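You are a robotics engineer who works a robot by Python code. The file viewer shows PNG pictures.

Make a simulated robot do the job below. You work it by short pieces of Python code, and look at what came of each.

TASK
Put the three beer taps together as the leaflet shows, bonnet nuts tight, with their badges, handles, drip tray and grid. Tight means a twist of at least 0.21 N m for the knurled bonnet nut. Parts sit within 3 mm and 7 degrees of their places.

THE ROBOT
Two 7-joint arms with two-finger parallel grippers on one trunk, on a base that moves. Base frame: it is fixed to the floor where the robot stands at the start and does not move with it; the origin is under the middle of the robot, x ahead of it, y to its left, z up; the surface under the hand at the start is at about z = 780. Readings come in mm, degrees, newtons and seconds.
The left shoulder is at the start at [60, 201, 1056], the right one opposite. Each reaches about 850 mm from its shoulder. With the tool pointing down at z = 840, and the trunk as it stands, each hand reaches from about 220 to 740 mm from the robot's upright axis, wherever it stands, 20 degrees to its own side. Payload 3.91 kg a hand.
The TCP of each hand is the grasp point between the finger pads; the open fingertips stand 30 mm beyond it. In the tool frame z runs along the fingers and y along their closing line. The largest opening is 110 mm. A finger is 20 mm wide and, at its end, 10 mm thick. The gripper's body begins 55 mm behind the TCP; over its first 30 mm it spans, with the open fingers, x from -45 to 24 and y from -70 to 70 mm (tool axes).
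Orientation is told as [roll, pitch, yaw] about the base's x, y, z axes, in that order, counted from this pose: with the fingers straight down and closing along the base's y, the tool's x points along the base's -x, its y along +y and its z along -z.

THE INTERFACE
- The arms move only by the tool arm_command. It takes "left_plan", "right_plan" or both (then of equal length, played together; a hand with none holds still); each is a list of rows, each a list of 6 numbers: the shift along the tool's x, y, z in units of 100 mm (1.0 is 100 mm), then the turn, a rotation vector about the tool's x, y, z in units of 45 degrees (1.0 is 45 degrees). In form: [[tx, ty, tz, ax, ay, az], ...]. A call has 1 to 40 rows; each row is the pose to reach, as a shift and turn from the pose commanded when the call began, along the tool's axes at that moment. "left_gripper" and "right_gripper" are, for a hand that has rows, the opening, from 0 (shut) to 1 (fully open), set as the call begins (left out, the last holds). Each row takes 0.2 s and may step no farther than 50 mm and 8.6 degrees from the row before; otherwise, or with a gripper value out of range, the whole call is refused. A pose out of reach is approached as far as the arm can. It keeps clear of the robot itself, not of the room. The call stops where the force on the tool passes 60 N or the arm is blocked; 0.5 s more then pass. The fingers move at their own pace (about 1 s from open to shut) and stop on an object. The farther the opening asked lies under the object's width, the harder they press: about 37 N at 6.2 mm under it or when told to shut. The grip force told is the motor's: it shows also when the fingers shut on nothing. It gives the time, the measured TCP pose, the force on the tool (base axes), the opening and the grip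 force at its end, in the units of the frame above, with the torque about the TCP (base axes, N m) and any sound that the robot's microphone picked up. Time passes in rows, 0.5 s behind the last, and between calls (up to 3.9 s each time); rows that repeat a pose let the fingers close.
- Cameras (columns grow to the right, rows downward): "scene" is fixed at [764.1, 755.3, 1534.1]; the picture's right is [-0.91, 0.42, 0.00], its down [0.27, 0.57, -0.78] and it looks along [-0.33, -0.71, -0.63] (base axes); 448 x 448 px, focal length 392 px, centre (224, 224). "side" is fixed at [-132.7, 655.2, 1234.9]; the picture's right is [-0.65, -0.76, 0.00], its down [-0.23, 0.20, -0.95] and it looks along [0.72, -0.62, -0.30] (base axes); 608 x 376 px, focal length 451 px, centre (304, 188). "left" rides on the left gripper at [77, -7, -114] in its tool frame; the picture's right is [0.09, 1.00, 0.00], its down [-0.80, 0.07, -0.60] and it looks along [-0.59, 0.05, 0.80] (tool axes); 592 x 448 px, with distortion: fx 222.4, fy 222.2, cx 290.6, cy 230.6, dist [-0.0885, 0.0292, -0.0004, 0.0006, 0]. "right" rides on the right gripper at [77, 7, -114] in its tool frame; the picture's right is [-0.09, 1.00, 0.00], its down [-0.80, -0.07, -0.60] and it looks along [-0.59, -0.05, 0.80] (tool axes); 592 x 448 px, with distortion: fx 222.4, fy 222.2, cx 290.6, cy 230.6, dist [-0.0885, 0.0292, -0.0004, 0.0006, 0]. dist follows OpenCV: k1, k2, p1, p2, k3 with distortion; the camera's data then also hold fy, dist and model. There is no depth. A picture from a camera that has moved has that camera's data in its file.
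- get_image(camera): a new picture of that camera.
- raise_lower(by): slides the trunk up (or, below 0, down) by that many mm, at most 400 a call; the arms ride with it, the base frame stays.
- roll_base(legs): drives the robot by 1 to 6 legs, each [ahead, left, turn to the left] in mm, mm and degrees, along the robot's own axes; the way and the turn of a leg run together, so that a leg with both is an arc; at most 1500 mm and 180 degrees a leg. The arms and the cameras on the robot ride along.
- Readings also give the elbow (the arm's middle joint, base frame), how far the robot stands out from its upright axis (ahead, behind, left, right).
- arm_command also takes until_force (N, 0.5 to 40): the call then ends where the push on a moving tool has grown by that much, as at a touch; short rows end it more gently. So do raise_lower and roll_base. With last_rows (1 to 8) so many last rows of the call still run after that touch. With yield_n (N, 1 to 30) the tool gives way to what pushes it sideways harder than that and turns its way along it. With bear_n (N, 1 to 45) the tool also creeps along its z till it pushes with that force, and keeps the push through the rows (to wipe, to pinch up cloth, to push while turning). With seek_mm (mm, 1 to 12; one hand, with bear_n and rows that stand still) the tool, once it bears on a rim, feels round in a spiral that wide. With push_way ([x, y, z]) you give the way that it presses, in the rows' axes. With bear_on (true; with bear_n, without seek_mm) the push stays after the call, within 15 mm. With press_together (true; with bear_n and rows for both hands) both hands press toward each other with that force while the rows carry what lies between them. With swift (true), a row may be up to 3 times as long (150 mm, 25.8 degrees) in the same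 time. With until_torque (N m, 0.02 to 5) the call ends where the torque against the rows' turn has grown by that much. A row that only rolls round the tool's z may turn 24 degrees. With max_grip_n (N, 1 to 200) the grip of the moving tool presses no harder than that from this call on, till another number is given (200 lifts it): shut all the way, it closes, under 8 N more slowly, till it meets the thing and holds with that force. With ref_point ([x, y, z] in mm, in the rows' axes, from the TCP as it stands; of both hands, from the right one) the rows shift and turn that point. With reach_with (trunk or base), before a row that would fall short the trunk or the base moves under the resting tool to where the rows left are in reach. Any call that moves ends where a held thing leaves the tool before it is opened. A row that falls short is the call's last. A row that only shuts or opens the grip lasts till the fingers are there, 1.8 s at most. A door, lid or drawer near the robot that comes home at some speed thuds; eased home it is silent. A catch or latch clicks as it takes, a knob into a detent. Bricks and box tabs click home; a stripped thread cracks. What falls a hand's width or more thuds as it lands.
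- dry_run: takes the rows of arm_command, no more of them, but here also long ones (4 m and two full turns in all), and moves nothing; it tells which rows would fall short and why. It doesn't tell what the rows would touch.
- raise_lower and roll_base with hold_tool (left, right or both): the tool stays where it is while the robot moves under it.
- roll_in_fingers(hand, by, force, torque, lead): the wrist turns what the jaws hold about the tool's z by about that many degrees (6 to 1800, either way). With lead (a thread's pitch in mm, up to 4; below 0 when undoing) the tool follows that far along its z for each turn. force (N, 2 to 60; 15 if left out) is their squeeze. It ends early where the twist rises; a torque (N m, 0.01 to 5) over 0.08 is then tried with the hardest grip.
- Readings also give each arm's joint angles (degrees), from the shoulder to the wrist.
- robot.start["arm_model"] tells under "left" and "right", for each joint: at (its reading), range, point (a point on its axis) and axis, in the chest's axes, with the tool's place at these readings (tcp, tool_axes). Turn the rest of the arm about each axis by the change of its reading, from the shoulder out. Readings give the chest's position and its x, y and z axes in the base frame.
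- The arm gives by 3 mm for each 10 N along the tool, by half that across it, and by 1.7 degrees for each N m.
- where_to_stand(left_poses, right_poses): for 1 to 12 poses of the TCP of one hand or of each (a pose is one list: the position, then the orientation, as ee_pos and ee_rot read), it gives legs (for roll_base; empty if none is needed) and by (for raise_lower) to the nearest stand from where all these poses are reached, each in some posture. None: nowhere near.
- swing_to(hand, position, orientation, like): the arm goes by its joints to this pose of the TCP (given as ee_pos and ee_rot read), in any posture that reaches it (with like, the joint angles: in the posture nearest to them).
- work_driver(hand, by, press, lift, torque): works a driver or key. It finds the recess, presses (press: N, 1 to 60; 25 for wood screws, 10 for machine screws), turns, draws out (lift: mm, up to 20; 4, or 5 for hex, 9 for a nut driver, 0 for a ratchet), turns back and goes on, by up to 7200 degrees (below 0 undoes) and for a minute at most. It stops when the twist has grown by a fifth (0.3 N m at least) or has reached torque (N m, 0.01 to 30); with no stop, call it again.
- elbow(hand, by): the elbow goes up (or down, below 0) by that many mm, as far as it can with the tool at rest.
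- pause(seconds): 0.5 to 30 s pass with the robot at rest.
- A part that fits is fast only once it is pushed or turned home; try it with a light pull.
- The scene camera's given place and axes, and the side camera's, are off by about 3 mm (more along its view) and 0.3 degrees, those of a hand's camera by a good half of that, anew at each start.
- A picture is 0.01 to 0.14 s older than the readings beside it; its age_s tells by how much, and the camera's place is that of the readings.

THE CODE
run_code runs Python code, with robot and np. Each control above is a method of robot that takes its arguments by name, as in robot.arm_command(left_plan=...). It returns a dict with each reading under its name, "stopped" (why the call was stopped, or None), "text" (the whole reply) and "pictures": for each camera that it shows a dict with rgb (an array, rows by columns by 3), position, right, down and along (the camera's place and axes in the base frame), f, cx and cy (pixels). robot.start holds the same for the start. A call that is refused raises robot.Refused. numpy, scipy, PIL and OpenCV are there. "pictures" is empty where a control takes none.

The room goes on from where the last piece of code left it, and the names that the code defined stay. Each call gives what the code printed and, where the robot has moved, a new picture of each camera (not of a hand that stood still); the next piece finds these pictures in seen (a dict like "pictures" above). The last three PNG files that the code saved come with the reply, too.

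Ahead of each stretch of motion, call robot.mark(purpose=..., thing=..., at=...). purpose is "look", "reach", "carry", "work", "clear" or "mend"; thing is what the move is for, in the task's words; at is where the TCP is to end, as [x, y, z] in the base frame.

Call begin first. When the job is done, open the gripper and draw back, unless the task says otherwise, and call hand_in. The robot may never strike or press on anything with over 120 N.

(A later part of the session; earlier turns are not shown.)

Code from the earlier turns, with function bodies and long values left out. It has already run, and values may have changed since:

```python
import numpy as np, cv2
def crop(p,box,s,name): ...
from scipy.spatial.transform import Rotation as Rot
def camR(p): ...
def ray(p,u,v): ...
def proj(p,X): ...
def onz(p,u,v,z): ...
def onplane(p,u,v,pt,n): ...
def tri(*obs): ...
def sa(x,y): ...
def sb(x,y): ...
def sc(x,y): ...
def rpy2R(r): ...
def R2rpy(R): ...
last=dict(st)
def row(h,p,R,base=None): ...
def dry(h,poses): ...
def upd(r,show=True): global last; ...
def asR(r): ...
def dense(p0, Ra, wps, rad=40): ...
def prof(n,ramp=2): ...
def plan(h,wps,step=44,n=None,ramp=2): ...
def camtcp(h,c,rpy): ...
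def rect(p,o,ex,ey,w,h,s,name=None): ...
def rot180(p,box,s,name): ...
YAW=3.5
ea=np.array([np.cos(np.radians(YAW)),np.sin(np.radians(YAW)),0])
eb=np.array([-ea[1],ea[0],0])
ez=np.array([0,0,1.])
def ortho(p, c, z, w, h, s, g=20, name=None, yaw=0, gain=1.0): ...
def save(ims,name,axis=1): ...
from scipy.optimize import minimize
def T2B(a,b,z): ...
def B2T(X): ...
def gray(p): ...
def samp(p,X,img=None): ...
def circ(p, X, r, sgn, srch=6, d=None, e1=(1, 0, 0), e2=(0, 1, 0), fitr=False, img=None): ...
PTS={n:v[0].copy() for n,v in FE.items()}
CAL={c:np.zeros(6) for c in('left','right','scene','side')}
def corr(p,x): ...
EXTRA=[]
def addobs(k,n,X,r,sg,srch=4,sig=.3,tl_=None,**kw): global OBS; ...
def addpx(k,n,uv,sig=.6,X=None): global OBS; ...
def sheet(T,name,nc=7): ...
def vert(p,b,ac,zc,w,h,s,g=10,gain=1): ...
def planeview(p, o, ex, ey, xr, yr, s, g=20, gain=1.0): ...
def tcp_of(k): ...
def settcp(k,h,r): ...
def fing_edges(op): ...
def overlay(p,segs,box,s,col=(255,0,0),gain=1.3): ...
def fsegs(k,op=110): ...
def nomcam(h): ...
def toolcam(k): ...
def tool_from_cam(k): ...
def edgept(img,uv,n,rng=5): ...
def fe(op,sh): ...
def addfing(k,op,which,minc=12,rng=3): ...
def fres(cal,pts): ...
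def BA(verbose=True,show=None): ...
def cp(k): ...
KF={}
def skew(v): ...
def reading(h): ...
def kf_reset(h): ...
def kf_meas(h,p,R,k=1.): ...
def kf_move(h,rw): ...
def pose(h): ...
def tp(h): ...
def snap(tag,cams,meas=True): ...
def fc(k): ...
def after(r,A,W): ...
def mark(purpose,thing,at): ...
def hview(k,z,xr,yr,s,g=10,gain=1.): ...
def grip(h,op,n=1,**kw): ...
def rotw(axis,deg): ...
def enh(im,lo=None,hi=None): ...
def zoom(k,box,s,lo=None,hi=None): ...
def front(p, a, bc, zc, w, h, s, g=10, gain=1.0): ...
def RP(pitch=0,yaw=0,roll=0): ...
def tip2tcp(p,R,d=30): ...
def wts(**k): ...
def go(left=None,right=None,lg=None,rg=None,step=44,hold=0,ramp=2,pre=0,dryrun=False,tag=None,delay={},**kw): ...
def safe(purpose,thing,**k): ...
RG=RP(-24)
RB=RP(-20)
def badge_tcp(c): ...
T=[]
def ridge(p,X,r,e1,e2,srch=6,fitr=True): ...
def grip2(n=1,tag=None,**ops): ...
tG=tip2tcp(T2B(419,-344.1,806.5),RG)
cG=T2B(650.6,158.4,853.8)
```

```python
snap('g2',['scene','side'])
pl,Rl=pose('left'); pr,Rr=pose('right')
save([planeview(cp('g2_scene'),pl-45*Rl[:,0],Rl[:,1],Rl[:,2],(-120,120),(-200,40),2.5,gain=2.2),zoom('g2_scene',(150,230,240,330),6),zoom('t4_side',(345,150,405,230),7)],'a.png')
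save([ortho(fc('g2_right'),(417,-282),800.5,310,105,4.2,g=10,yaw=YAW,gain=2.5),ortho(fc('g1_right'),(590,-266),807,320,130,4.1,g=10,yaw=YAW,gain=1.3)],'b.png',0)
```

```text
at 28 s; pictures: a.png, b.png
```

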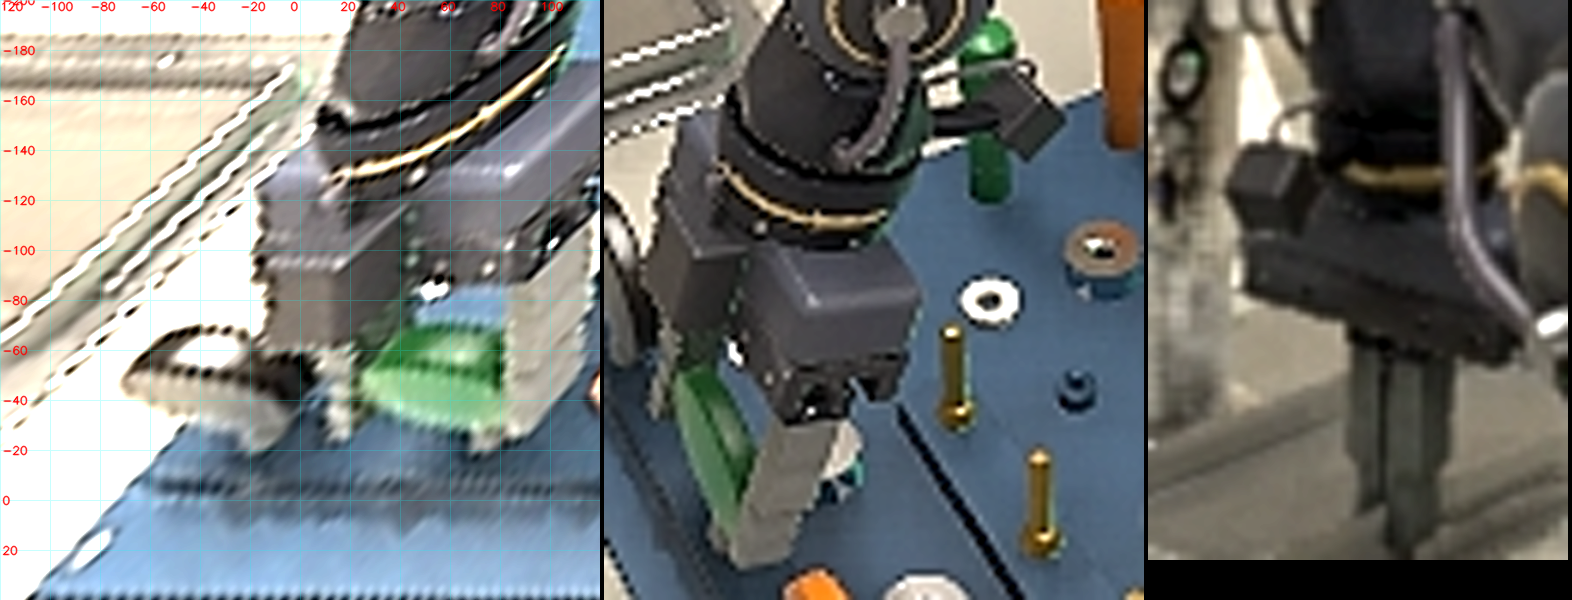

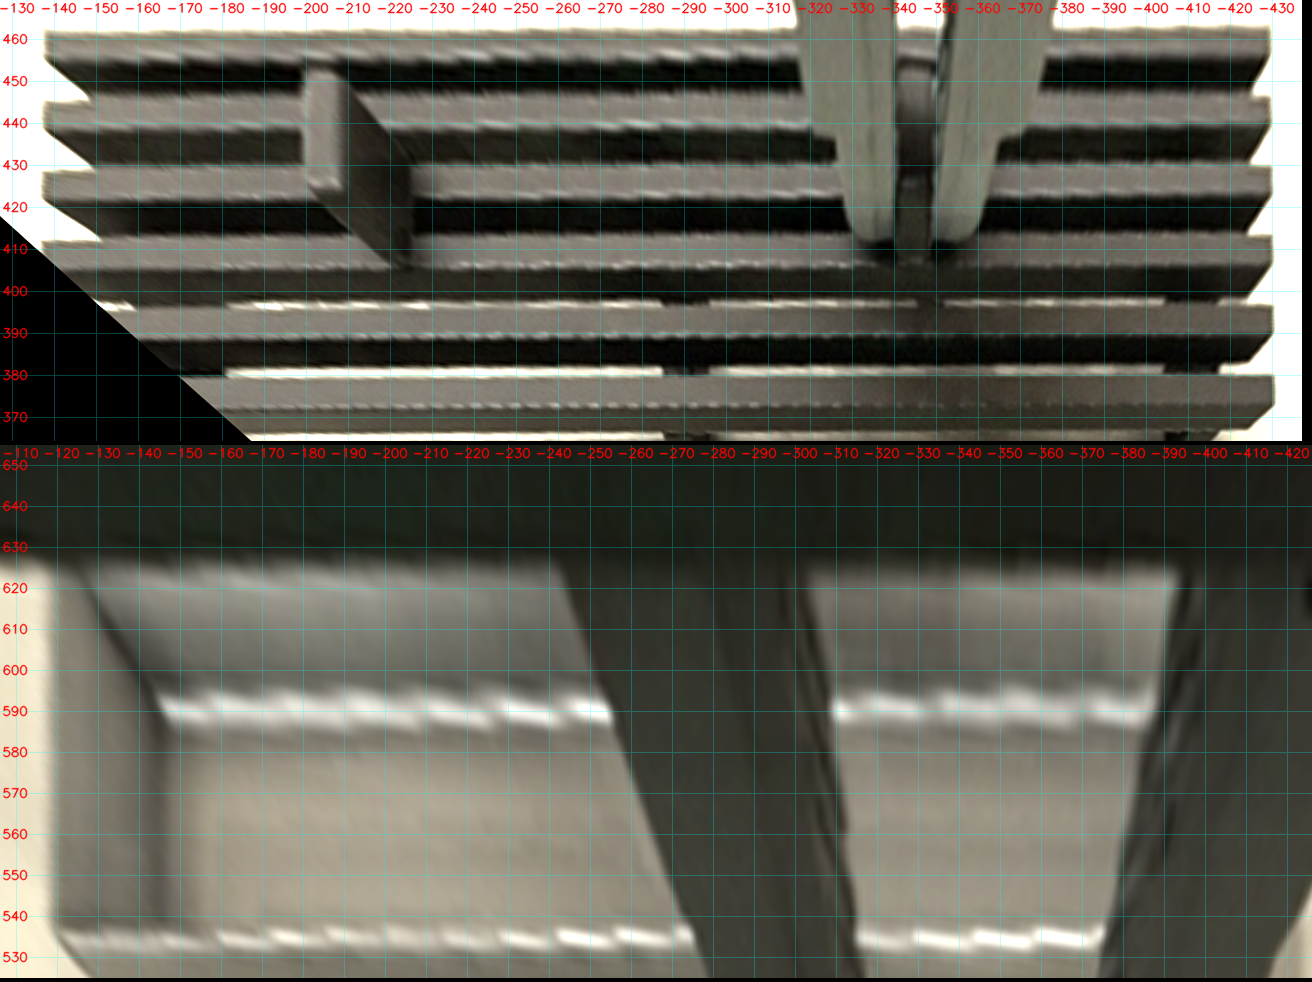

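```python
gT=T2B(570.3,-326.2,841.6)
W=[(T2B(409,-344,872),RG,15),(T2B(500,-328,880),RG,40),(gT+[0,0,25],RG)]
safe('carry','grid',right=W,step=24,tag='g3')
save([ortho(fc('g3_right'),(580,-266),z,330,125,4,g=10,yaw=YAW,gain=1.8) for z in(808,833.5)],'b.png',0)
snap('g3',['scene','side'])
save([zoom('g3_scene',(100,170,200,270),6),zoom('g3_side',(315,170,415,270),6)],'a.png')
```

```text
11 rows: every row is in reach
t=31.0 stop=None
  right [589.6, -290.2, 867.8] [0.0, -24.1, 3.4] F [0.5, -0.7, -1.2] T [-0.04, -0.01, 0.01] open 7.2 37.2 q [-5.1, 32.9, -10.5, 120.8, -84.5, 10.4, 72.1]
  | right joints allow a turn about the tool's z of: [260.0, -240.0]
   innov [ 0.45  0.58  1.2   0.01 -0.1  -0.1 ]
   est right [ 570.39 -326.12  866.85] [  0.01 -24.03   3.49]
at 31 s; pictures: scene, right, side, b.png, a.png
```

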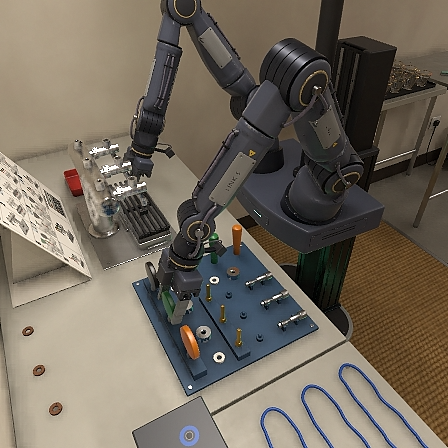

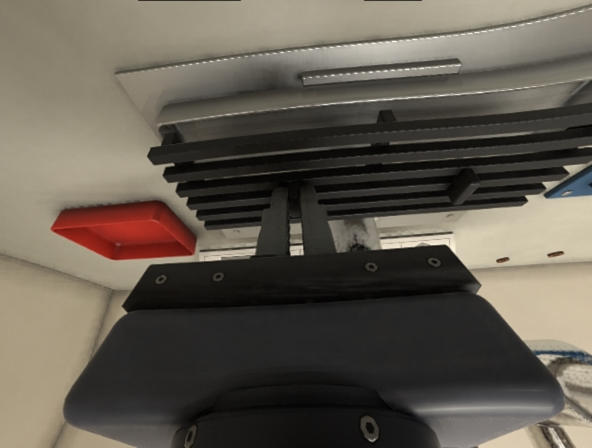

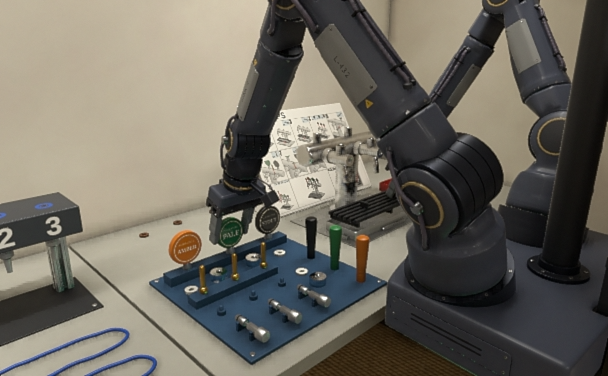

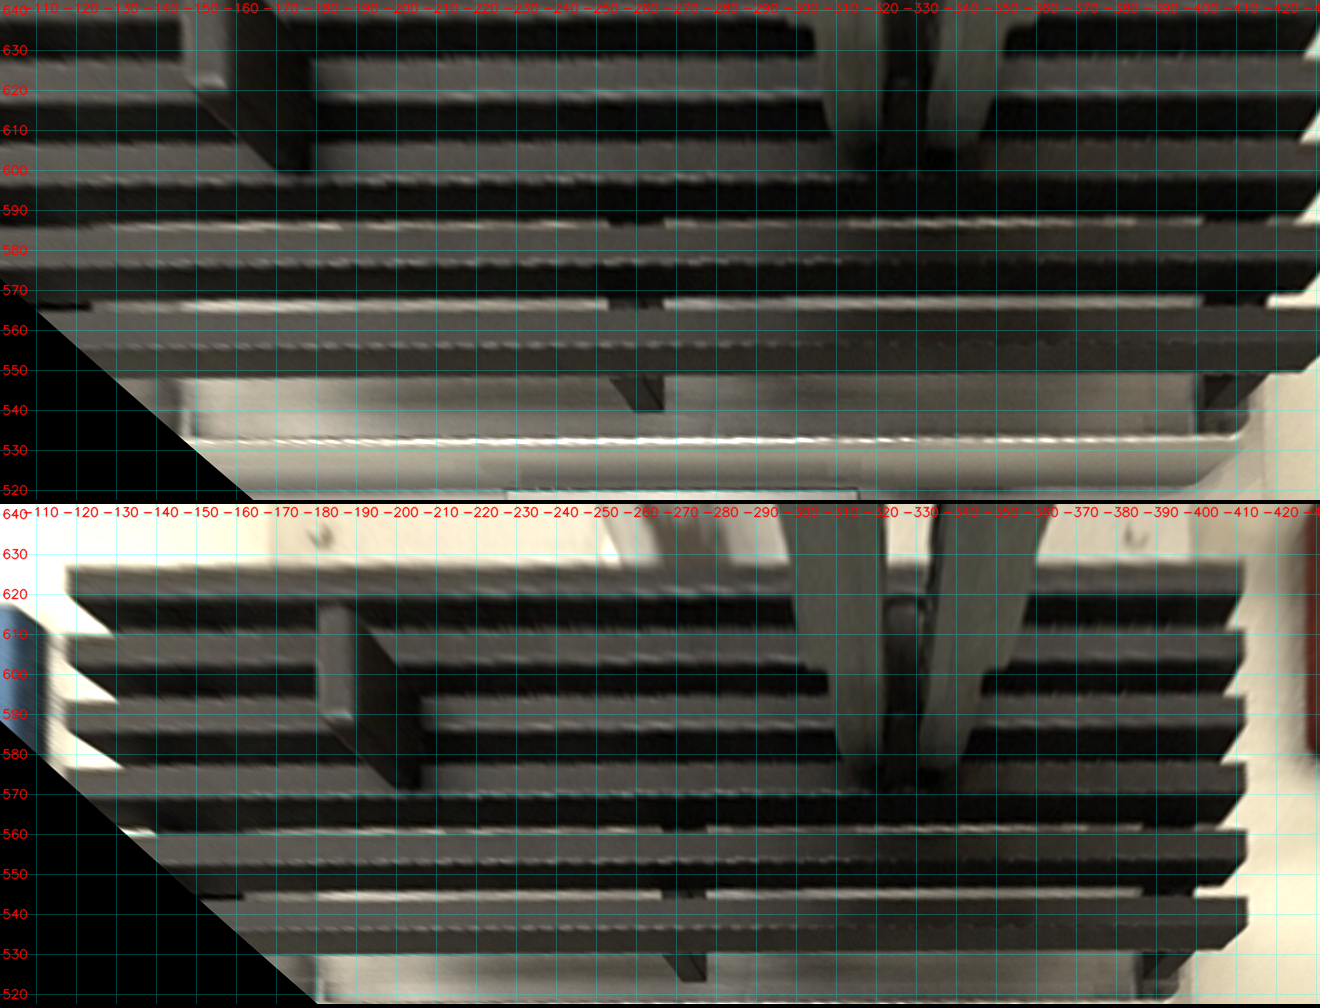

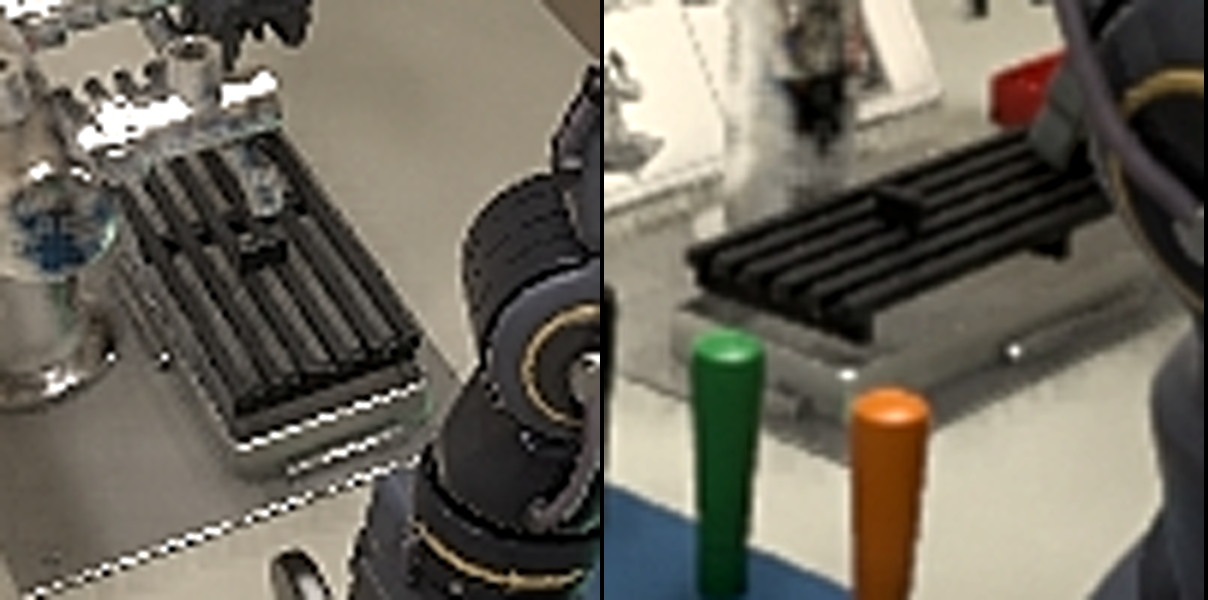

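```python
mark('carry','grid',T2B(570.8,-326,841))
go(right=[(T2B(570.8,-326,860),RG,2),(T2B(570.8,-326,837),RG)],step=5,ramp=1,until_force=5,tag='g4')
save([ortho(fc('g4_right'),(580,-266),808,330,125,4,g=10,yaw=YAW,gain=1.8)],'b.png',0)
snap('g4',['scene','side'])
save([zoom('g4_scene',(100,170,200,270),6),zoom('g4_side',(315,170,415,270),6)],'a.png')
```

```text
t=32.2 stop=stopped in row 4 (right hand): the force on the tool changed by as much as was asked; the commanded pose now lies on the row's line, as far along as the tool got
  right [590.8, -290.4, 860.7] [-0.2, -24.0, 3.5] F [0.3, -0.1, -2.0] T [-0.07, 0.0, 0.01] open 7.2 36.9 q [-6.5, 34.5, -12.4, 120.6, -90.5, 9.1, 78.7]
  | right joints allow a turn about the tool's z of: [340.0, -320.0] | stopped in row 4 (right hand): the force on the tool changed by as much as was asked; the commanded pose now lies on the row's line, as far along as the tool got
   est right [ 571.97 -325.93  860.7 ] [ -0.2 -24.    3.5]
at 32 s; pictures: scene, right, side, b.png, a.png
```

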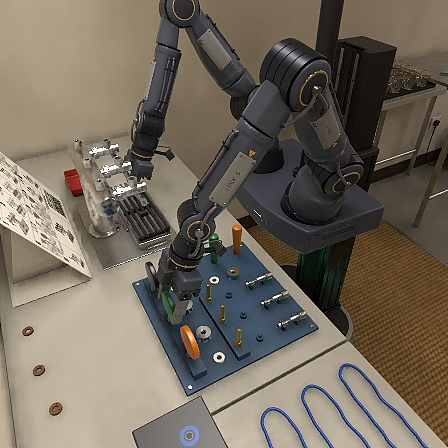

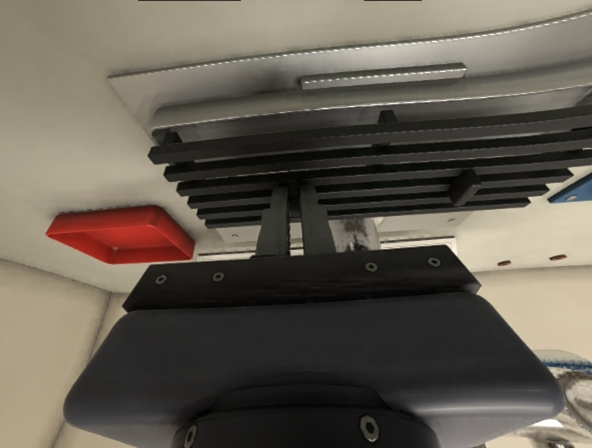

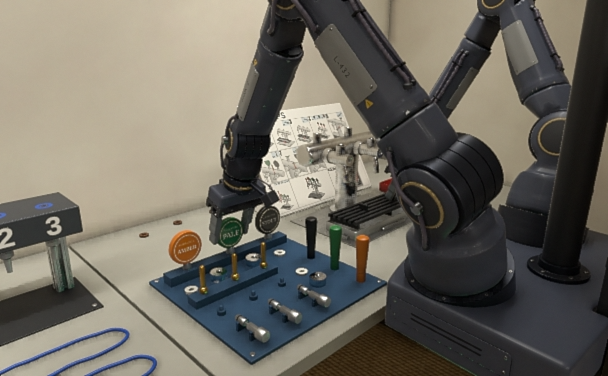

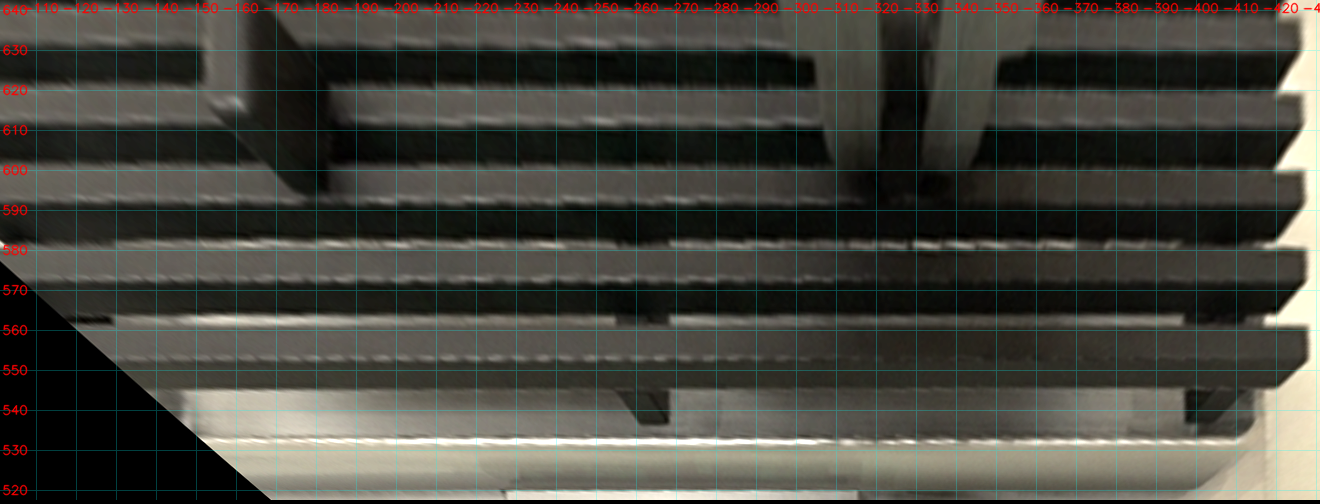

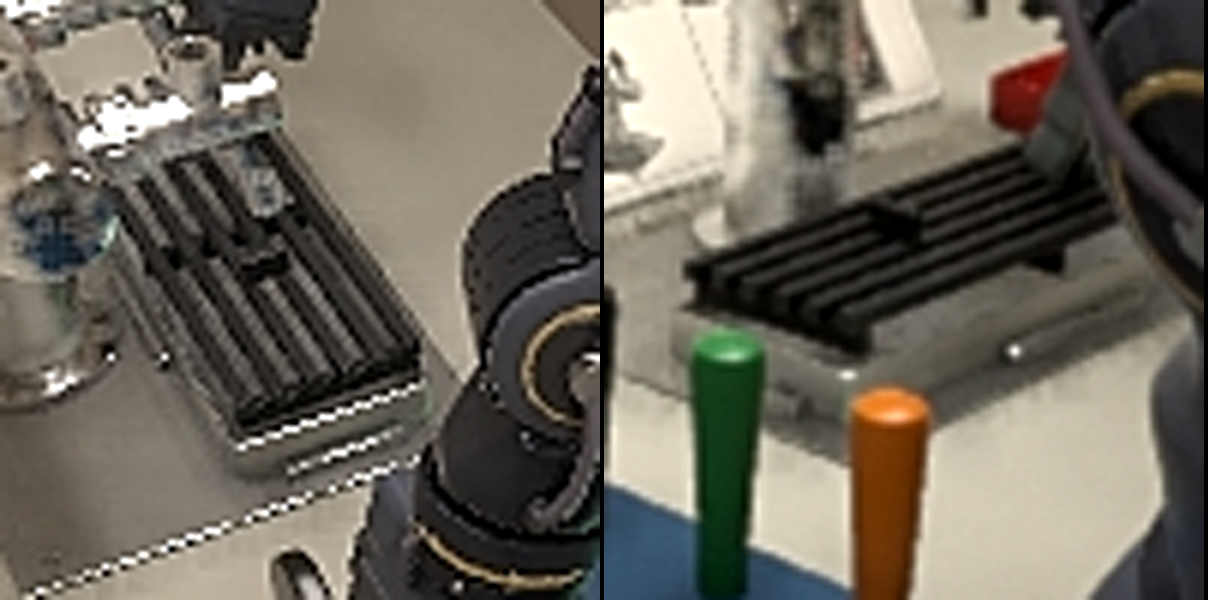

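```python
t,Rt=pose('right'); Rn=rotw(ez,-0.25)@Rt
mark('carry','grid',T2B(572.8,-326,841))
go(right=[(t+ea*1.2+ez*.5,Rn,0.5),(t+ea*1.2-ez*24,Rn)],step=3.5,ramp=2,until_force=5,tag='g5')
save([ortho(fc('g5_right'),(580,-266),808,330,125,4,g=10,yaw=YAW,gain=1.8)],'b.png',0)
snap('g5',['scene','side'])
save([zoom('g5_scene',(100,170,200,270),6),zoom('g5_side',(315,170,415,270),6)],'a.png')
```

```text
t=34.8 stop=stopped in row 10 (right hand): the force on the tool changed by as much as was asked; the commanded pose now lies on the row's line, as far along as the tool got
  right [593.0, -291.0, 842.8] [-0.1, -24.1, 3.5] F [0.3, -0.1, -0.1] T [-0.06, -0.06, 0.0] open 7.2 37.4 q [-0.8, 37.4, -7.1, 120.1, -107.3, 11.6, 93.7]
  | right joints allow a turn about the tool's z of: [90.0, -320.0] | stopped in row 10 (right hand): the force on the tool changed by as much as was asked; the commanded pose now lies on the row's line, as far along as the tool got
   est right [ 574.13 -326.66  842.8 ] [ -0.1 -24.1   3.5]
at 35 s; pictures: scene, right, side, b.png, a.png
```

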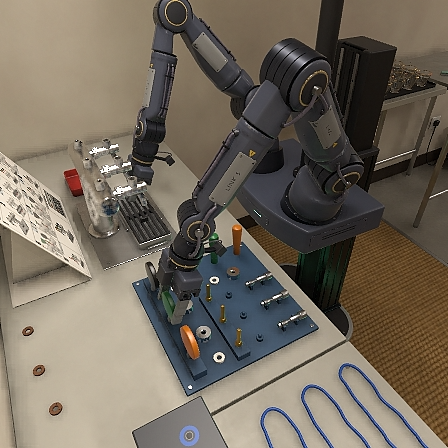

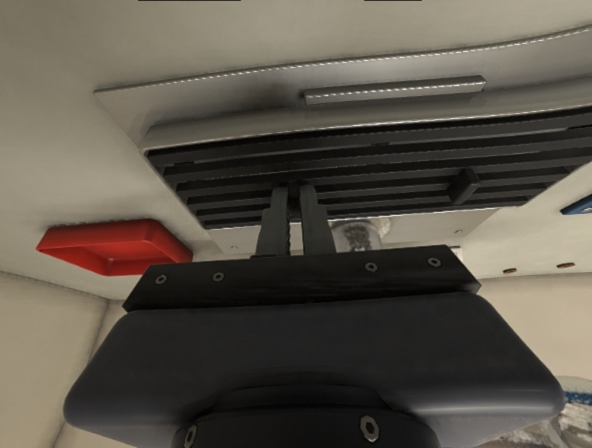

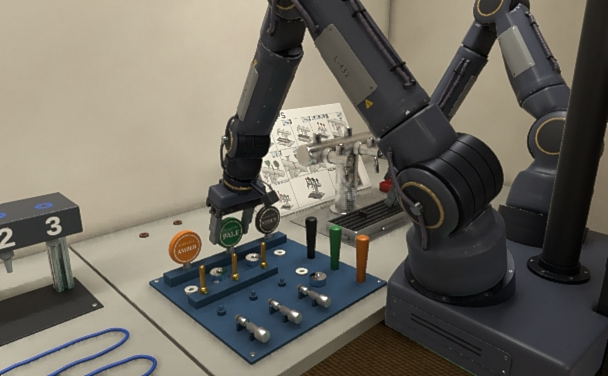

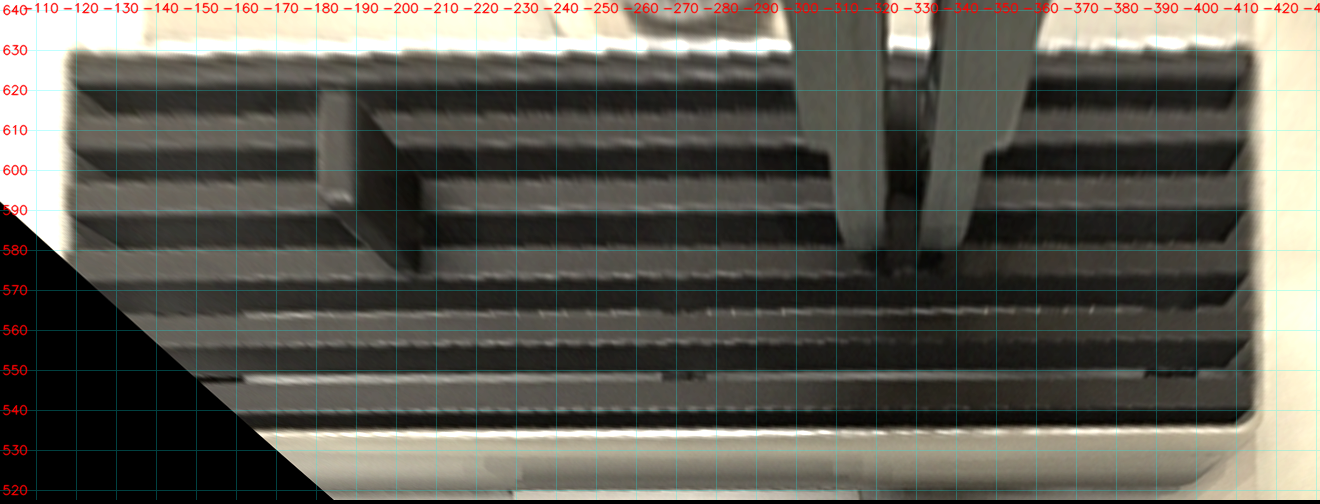

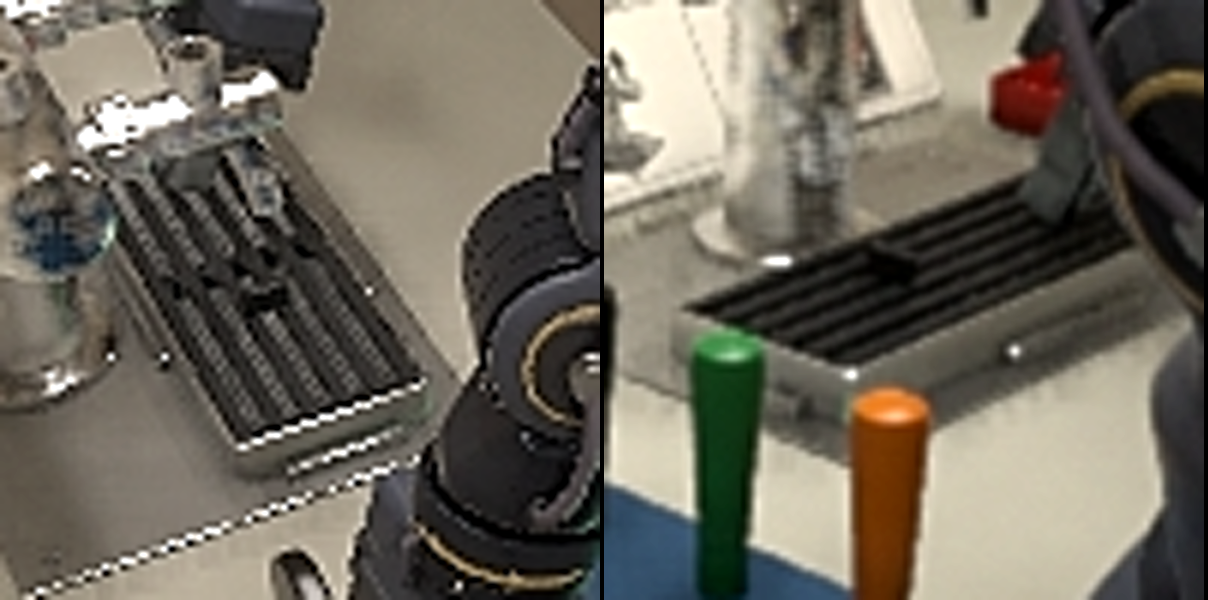

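```python
print(B2T(onz(cp('s_scene'),365,234,886)),onz(cp('s_scene'),365,234,886))
t,Rt=pose('right')
W=[(t-ea*8+ez*22,RG,12),(T2B(522,-345,895),RG,30),(T2B(520,-386,925),RG)]
safe('clear','grid',right=W,rg=86,pre=2,step=36)
def lift(by):
    z0=last['chest position'][2]
    r=upd(robot.raise_lower(by=by)); print(r['chest position'],r['trunk travel left (down, up)'])
    for h in KF:
        KF[h][0]=KF[h][0]+ez*by; KF[h][2]=KF[h][2]+np.diag([.3**2]*2+[1.]+[np.radians(.05)**2]*3); print(kf_meas(h,*reading(h)),tp(h))
mark('carry','green badge',pose('left')[0]+ez*80)
lift(80); snap('g6',['left','right'])
save([zoom('g6_left',(240,130,350,260),6),zoom('g6_right',(220,130,370,260),6)],'a.png')
```

```text
[135.24 212.92 886.  ] [121.99 220.78 886.  ]
6 rows: every row is in reach
t=37.8 stop=None
  right [540.4, -353.3, 922.7] [0.2, -23.5, 3.2] F [0.2, 0.1, -0.4] T [0.01, 0.0, 0.01] open 85.7 0.0 q [16.3, 15.0, 4.7, 126.8, -51.3, 16.5, 27.6]
  | right joints allow a turn about the tool's z of: [260.0, -220.0]
   innov [-2.19  0.23 -2.3   0.15  0.51 -0.22]
   est right [ 519.28 -385.89  924.22] [  0.09 -23.9    3.36]
t=39.3 stop=None
  left [631.7, 198.4, 950.1] [0.2, -19.7, 3.6] F [-0.4, -1.5, -0.3] T [-0.01, -0.03, 0.05] open 66.2 36.6 q [-3.0, 36.0, -15.4, 107.1, -29.6, 16.7, 19.0]
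  right [541.7, -352.6, 1003.9] [0.1, -23.5, 3.3] F [-0.1, 0.5, 0.4] T [0.02, 0.0, 0.05] open 85.7 0.2 q [16.3, 15.2, 4.7, 126.8, -51.7, 16.5, 28.0]
[124.3, -75.9, 1136.5] [-581.0, 9.0]
[-1.43  0.04 -0.95  0.14  0.28  0.13] (array([643.68, 159.38, 950.47]), array([  0.06, -19.91,   3.55]))
[-0.17  0.87 -0.32 -0.02  0.4  -0.05] (array([ 519.29, -385.6 , 1004.04]), array([  0.09, -23.79,   3.34]))
at 39 s; pictures: scene, right, left, side, a.png
```

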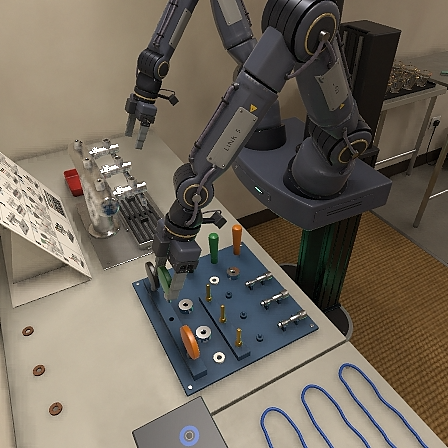

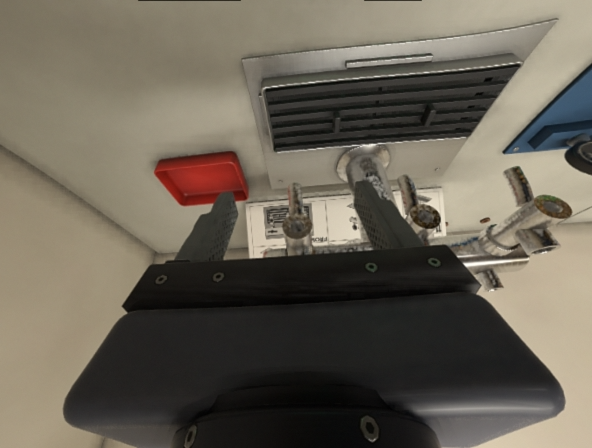

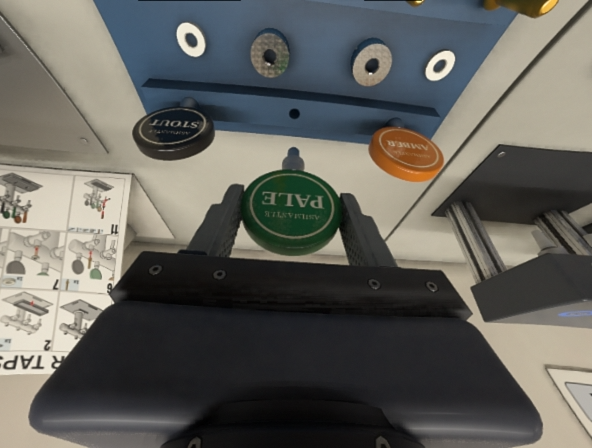

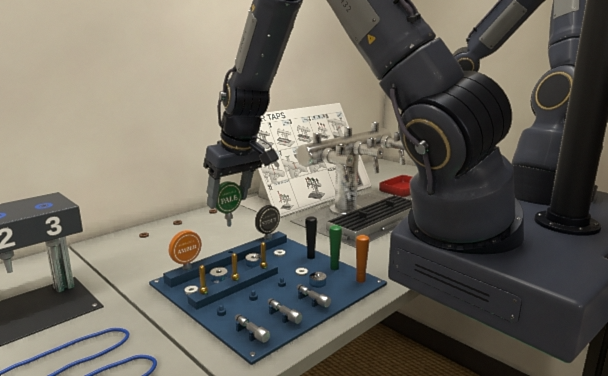

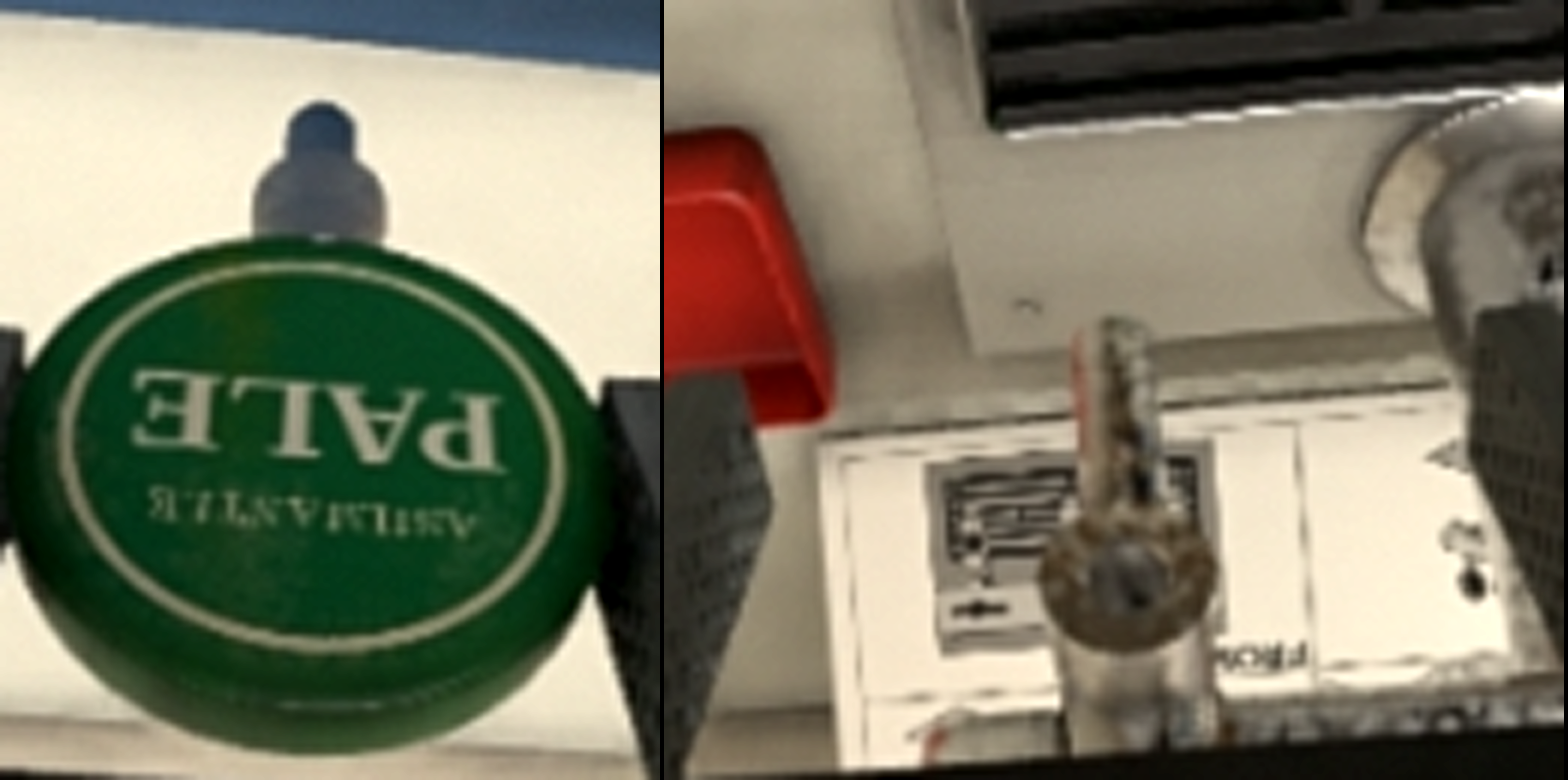

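```python
T=[]
for n in('w1','w2'): addobs('g6_left',n,PTS[n],12.5,1,tl_=T); addobs('g2_left',n,PTS[n],12.5,1,tl_=T)
for n in('n1','n2'): addobs('g6_left',n,PTS[n],5.5,-1,tl_=T); addobs('g2_left',n,PTS[n],5.5,-1,tl_=T)
for n in('dO','dB'):
    for k in('g6_left','g2_left'): c,uv,q,rr=ridge(cp(k),PTS[n],26.9,eb,ez,srch=3); addpx(k,n,uv,.3); print(n,k,B2T(c),q,rr)
for n,k in(('dG','g2_left'),): c,uv,q,rr=ridge(cp(k),PTS[n],26.9,eb,ez,srch=3); print(n,k,B2T(c),q,rr)
snap('g6',['scene','side'])
c,rr=addobs('g6_left','hG',T2B(650.6,158.4,808),5.5,-1,tl_=T,fitr=True); print(B2T(c),rr)
addobs('g6_scene','hG',T2B(650.6,158.4,808),5.5,-1,tl_=T,sig=.5)
sheet(T,'c.png')
BA(show=('g6_left','g2_left','g6_scene'))
save([front(fc('g6_right'),580,b,968,60,60,7,g=10,gain=1.3) for b in(-146,-266,-386)],'b.png')
q=fc('g6_left'); save([front(q,650.6,159,895,60,70,8,g=5),front(cp('g6_side'),650.6,159,895,60,70,8,g=5)],'a.png')
```

```text
dO g6_left [644.59 263.41 854.71] 10.367178695476818 26.8492806206728
dO g2_left [644.59 265.87 854.19] 12.439051741719041 26.96522100624402
dB g6_left [644.55  53.36 854.43] 14.70587056882712 26.87863619569299
dB g2_left [644.55  55.01 853.67] 18.94840111650684 27.010633929298002
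dG g2_left [644.65 161.27 853.42] 11.930982636551683 27.108635312531074
[651.13 158.5  808.  ] 5.400391978303532
g6_left w1(-0.0,-0.0) w2(0.0,-0.0) n1(-0.2,-0.0) n2(0.2,0.1) dO(0.1,0.0) dB(-0.0,-0.0) hG(0.0,-0.0) [ 0.18 -0.25  0.12 -0.01 -0.03  0.  ]
g2_left w1(0.0,-0.1) w2(-0.0,0.0) n1(0.0,0.1) n2(-0.3,-0.0) dO(-0.1,-0.0) dB(0.0,-0.0) [-1.43  0.04  0.09 -0.01  0.08  0.05]
g6_scene hG(-0.2,-0.1) 
left [-0.21 -2.6   1.45  0.42  0.04 -0.01] [0.22 0.3  0.41 0.11 0.07 0.06]
right [-3.    1.18 -0.4  -0.16 -0.18 -0.11] [0.18 0.28 0.4  0.09 0.06 0.05]
scene [-1.93  2.71  2.35  0.11  0.06 -0.32] [2.26 2.5  1.71 0.14 0.13 0.13]
side [-1.02 -0.56  2.61  0.09 -0.23 -0.05] [1.92 2.15 1.8  0.13 0.11 0.13]
_sc [23.41 24.95 45.46] [1.02 0.49 0.87]
_sc2 [-65.17  -0.    -0.  ] [0.95 1.   1.  ]
_sh [55.75 65.03  9.7 ] [0.12 0.15 0.1 ]
bL [ 691.73 -145.75 1019.76] [1.04 1.01 1.53]
bM [ 691.85 -266.17 1019.85] [1.38 0.55 1.98]
bR [ 691.83 -386.79 1018.79] [1.84 2.04 2.62]
dB [644.49  53.56 854.01] [0.58 0.43 0.6 ]
dG [644.54 158.7  854.03] [0.94 0.42 1.01]
dO [644.41 263.8  854.39] [0.59 0.52 0.63]
hG [650.99 158.8  807.59] [0.86 0.47 1.4 ]
kL [ 611.53 -145.63 1001.12] [0.49 0.48 0.76]
kM [ 610.16 -266.11 1001.84] [0.67 0.47 1.38]
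kR [ 611.22 -385.91 1002.52] [1.05 1.89 3.16]
n1 [602.05 222.84 801.82] [0.51 0.42 0.67]
n2 [603.92 132.83 802.73] [0.56 0.38 0.85]
n3 [452.14  94.01 802.64] [0.57 0.52 0.99]
s1 [373.28 317.26 788.43] [0.62 0.59 0.89]
s2 [373.55   1.34 787.27] [0.57 0.53 0.88]
s3 [678.73 316.81 788.35] [0.79 0.61 0.95]
s4 [678.47   0.89 787.85] [0.7  0.66 1.02]
w1 [597.96 287.91 793.27] [0.55 0.51 0.66]
w2 [600.49  62.97 792.97] [0.54 0.41 0.66]
w3 [503.95  87.99 792.86] [0.54 0.47 0.7 ]
at 39 s; pictures: c.png, b.png, a.png
```

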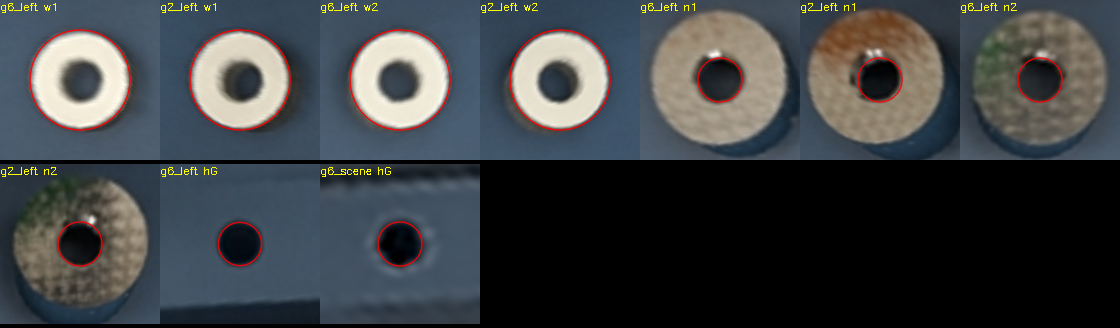

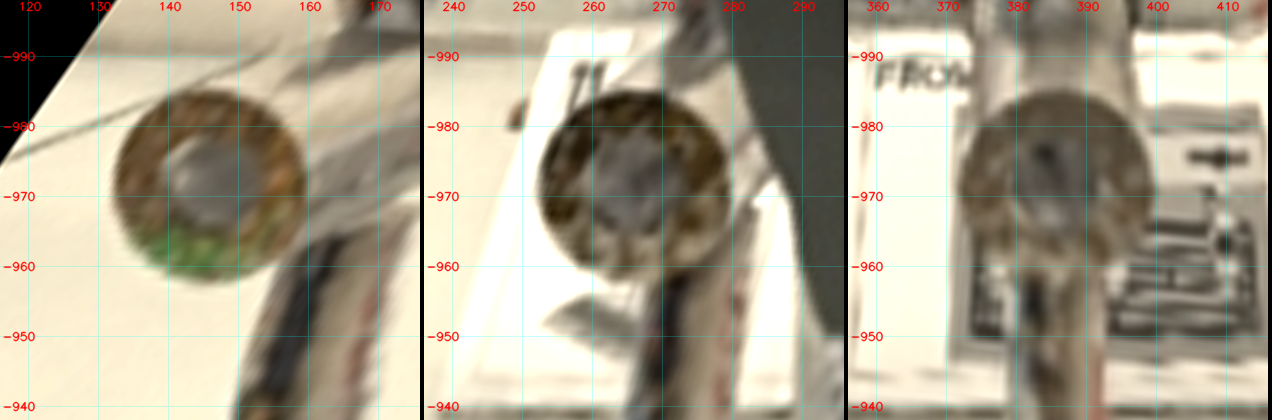

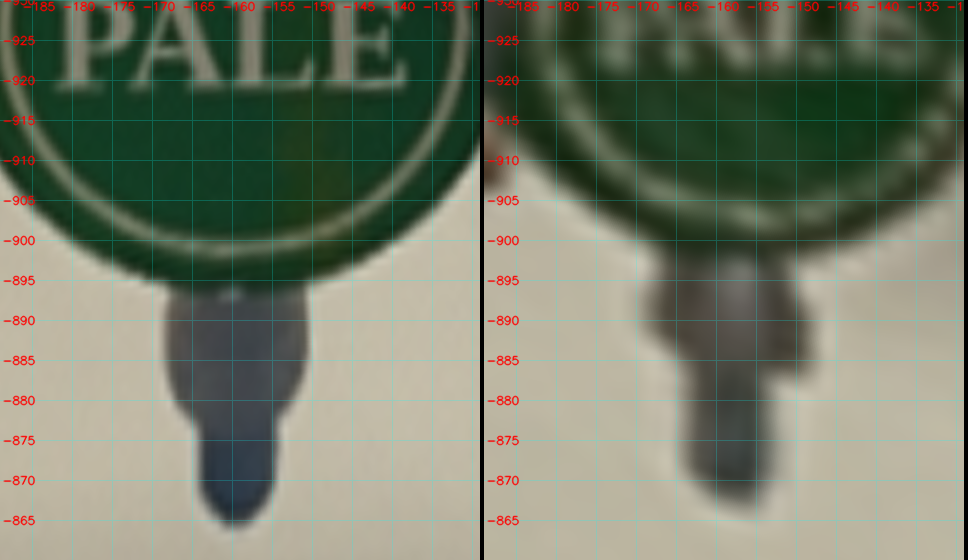

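```python
sM=T2B(691.7,-266.1,1019.9)
W=[(T2B(655,90,1080),RB,70),(T2B(678,-110,1140),RB,70),(sM+T2B(-6.8,0,81+15),RB)]
safe('carry','green badge',left=W,tag='b2')
q=fc('b2_left'); t,Rt=pose('left')
save([ortho(q,(695,-266),1019.9,50,60,10,g=5,yaw=YAW),front(q,B2T(t)[0]+6.8,B2T(t)[1],t[2]-75,50,60,10,g=5)],'a.png')
```

```text
14 rows: every row is in reach
t=42.7 stop=None
  left [701.4, -222.9, 1116.4] [0.0, -19.8, 3.7] F [-0.5, -0.3, -1.2] T [-0.01, 0.0, -0.04] open 66.1 36.9 q [-44.4, 64.0, -8.3, 46.6, -22.9, 69.3, 48.9]
  | left joints allow a turn about the tool's z of: [230.0, -140.0]
   innov [ 1.53  0.89  0.5  -0.01  0.2   0.2 ]
   est left [ 685.69 -265.83 1116.14] [ -0.02 -19.95   3.58]
at 43 s; pictures: scene, left, side, a.png
```

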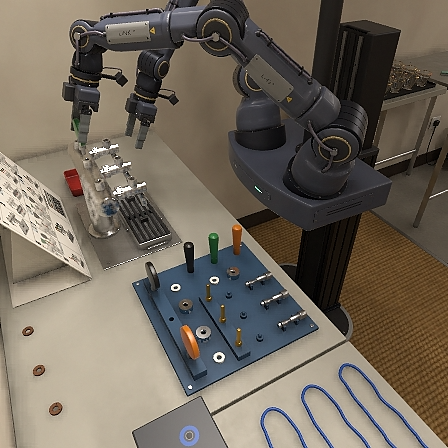

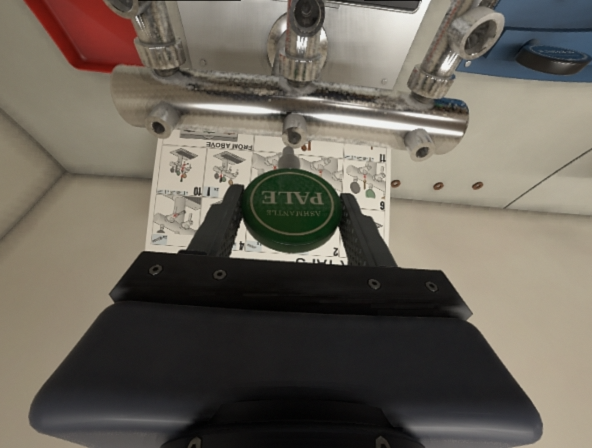

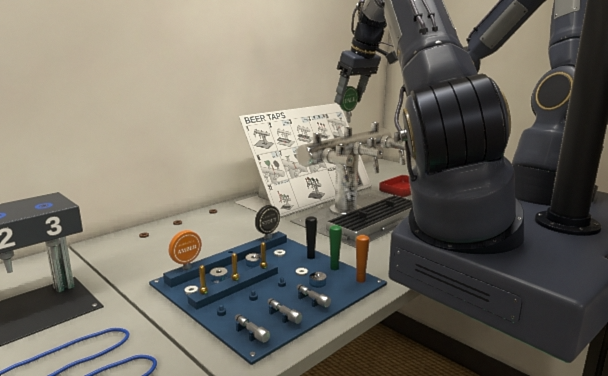

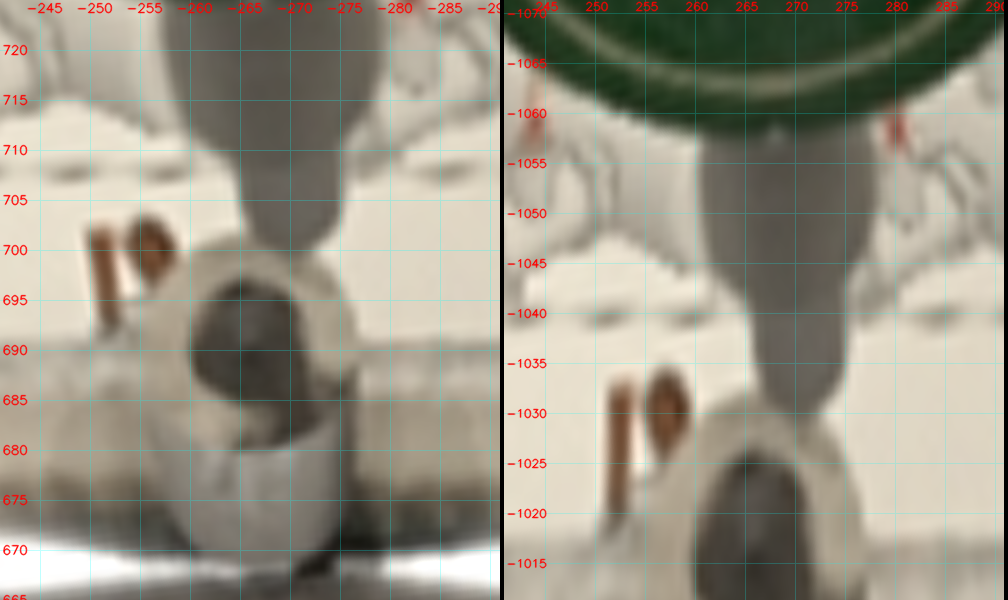

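```python
T=[]
for n in('bL','bM','bR'): c,rr=addobs('b2_left',n,PTS[n],5.9,-1,tl_=T,srch=3); print(n,B2T(c))
for n in('kL','kM'): c,rr=addobs('b2_left',n,PTS[n],8.2,-1,tl_=T,srch=3,sig=.5); print(n,B2T(c))
# tower model: evenly spaced, level
def tres(cal,pts):
    r=[]
    for g in('k','b'):
        L,M,R_=(B2T(pts[g+s]) for s in 'LMR')
        r+=list((L+R_-2*M)/.15)+[(L[2]-R_[2])/.15,(L[1]-R_[1]-240)/.3]
    d1=B2T(pts['kL']-pts['kR']); d2=B2T(pts['bL']-pts['bR']); r+=[(d1[0]-d2[0])/.1]
    d=B2T(pts['bM']-pts['kM']); r+=[(d[1]+d[0]*d1[0]/240)/.15]
    return r
EXTRA[:]=[fres,tres]
sheet(T,'c.png'); BA(False,show=('b2_left','l1_right'))
for n in('kL','kM','kR','bL','bM','bR'): print(n,B2T(PTS[n]))
print(CAL)
def badge_in_hand(k,R=None):
    # ring centre and face direction in the tool frame
    q=toolcam(k); R=RB if R is None else R; e1=R.T@eb; e2=R.T@ez; n=R.T@ea; X=np.array([0,0,18.])-6.2*n
    t=np.linspace(0,2*np.pi,90,endpoint=False)
    def f(v):
        Rm=Rot.from_rotvec(np.radians(v[3])*e1+np.radians(v[4])*e2).as_matrix(); U=np.outer(np.cos(t),Rm@e1)+np.outer(np.sin(t),Rm@e2); c=X+v[0]*n+v[1]*e1+v[2]*e2
        g=samp(q,c+26.9*U)-.5*(samp(q,c+25.5*U)+samp(q,c+28.3*U)); return -np.mean(np.sign(g)*np.abs(g)**.7)
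    c0=ridge(q,X,26.9,e1,e2,srch=4,fitr=False)[0]-X
    x0=np.array([0,c0@e1,c0@e2,0,0]); o=minimize(f,x0,method='Nelder-Mead',options=dict(xatol=.01,fatol=1e-4,initial_simplex=np.vstack([x0,x0+np.diag([1,.5,.5,1,1])])))
    return o.x,-o.fun
for k in('g2_left','g6_left','b2_left'): print(k,badge_in_hand(k))
def pegview(k,s=9):
    return planeview(toolcam(k),[0,0,18],-RB.T@eb,-RB.T@ez,(-35,35),(-25,80),s,g=5)
save([pegview(k) for k in('g6_left','b2_left')],'a.png')
```

```text
bL [ 691.65 -145.39 1019.76]
bM [ 691.36 -265.55 1019.85]
bR [ 691.78 -386.35 1018.79]
kL [ 611.04 -145.41 1001.12]
kM [ 609.58 -265.8  1001.84]
l1_right s4(-0.1,0.1) w2(-0.0,-0.0) kL(-0.2,-0.4) kM(0.2,0.9) kR(-0.0,-0.5) bL(-0.1,0.1) bM(0.1,-0.0) bR(0.1,0.4) [-0.14 -0.13  0.45  0.06  0.1  -0.02]
b2_left bL(-0.0,-0.1) bM(-0.1,-0.1) bR(-0.1,-0.1) kL(0.3,-0.3) kM(0.1,1.8) [-0.2   0.13  0.11  0.01  0.    0.03]
kL [ 611.04 -145.84 1001.46]
kM [ 610.77 -265.88 1001.44]
kR [ 610.69 -385.91 1001.46]
bL [ 691.61 -145.89 1020.05]
bM [ 691.44 -265.92 1020.05]
bR [ 691.27 -385.91 1020.05]
{'left': array([-0.22, -2.62,  1.47,  0.43,  0.04, -0.  ]), 'right': array([-2.98,  1.16, -0.36, -0.16, -0.17, -0.12]), 'scene': array([-1.95,  2.52,  2.61,  0.12,  0.05, -0.35]), 'side': array([-1.05, -0.5 ,  2.81,  0.08, -0.23, -0.06])}
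g2_left (array([ 0.28,  0.03, -1.  , -0.35,  0.12]), np.float64(14.694544352627005))
g6_left (array([ 0.26,  0.03, -1.  , -0.45,  0.13]), np.float64(15.599095161114084))
b2_left (array([ 0.39,  0.05, -3.  , -0.95, -0.08]), np.float64(13.933746401456546))
at 43 s; pictures: c.png, a.png
```

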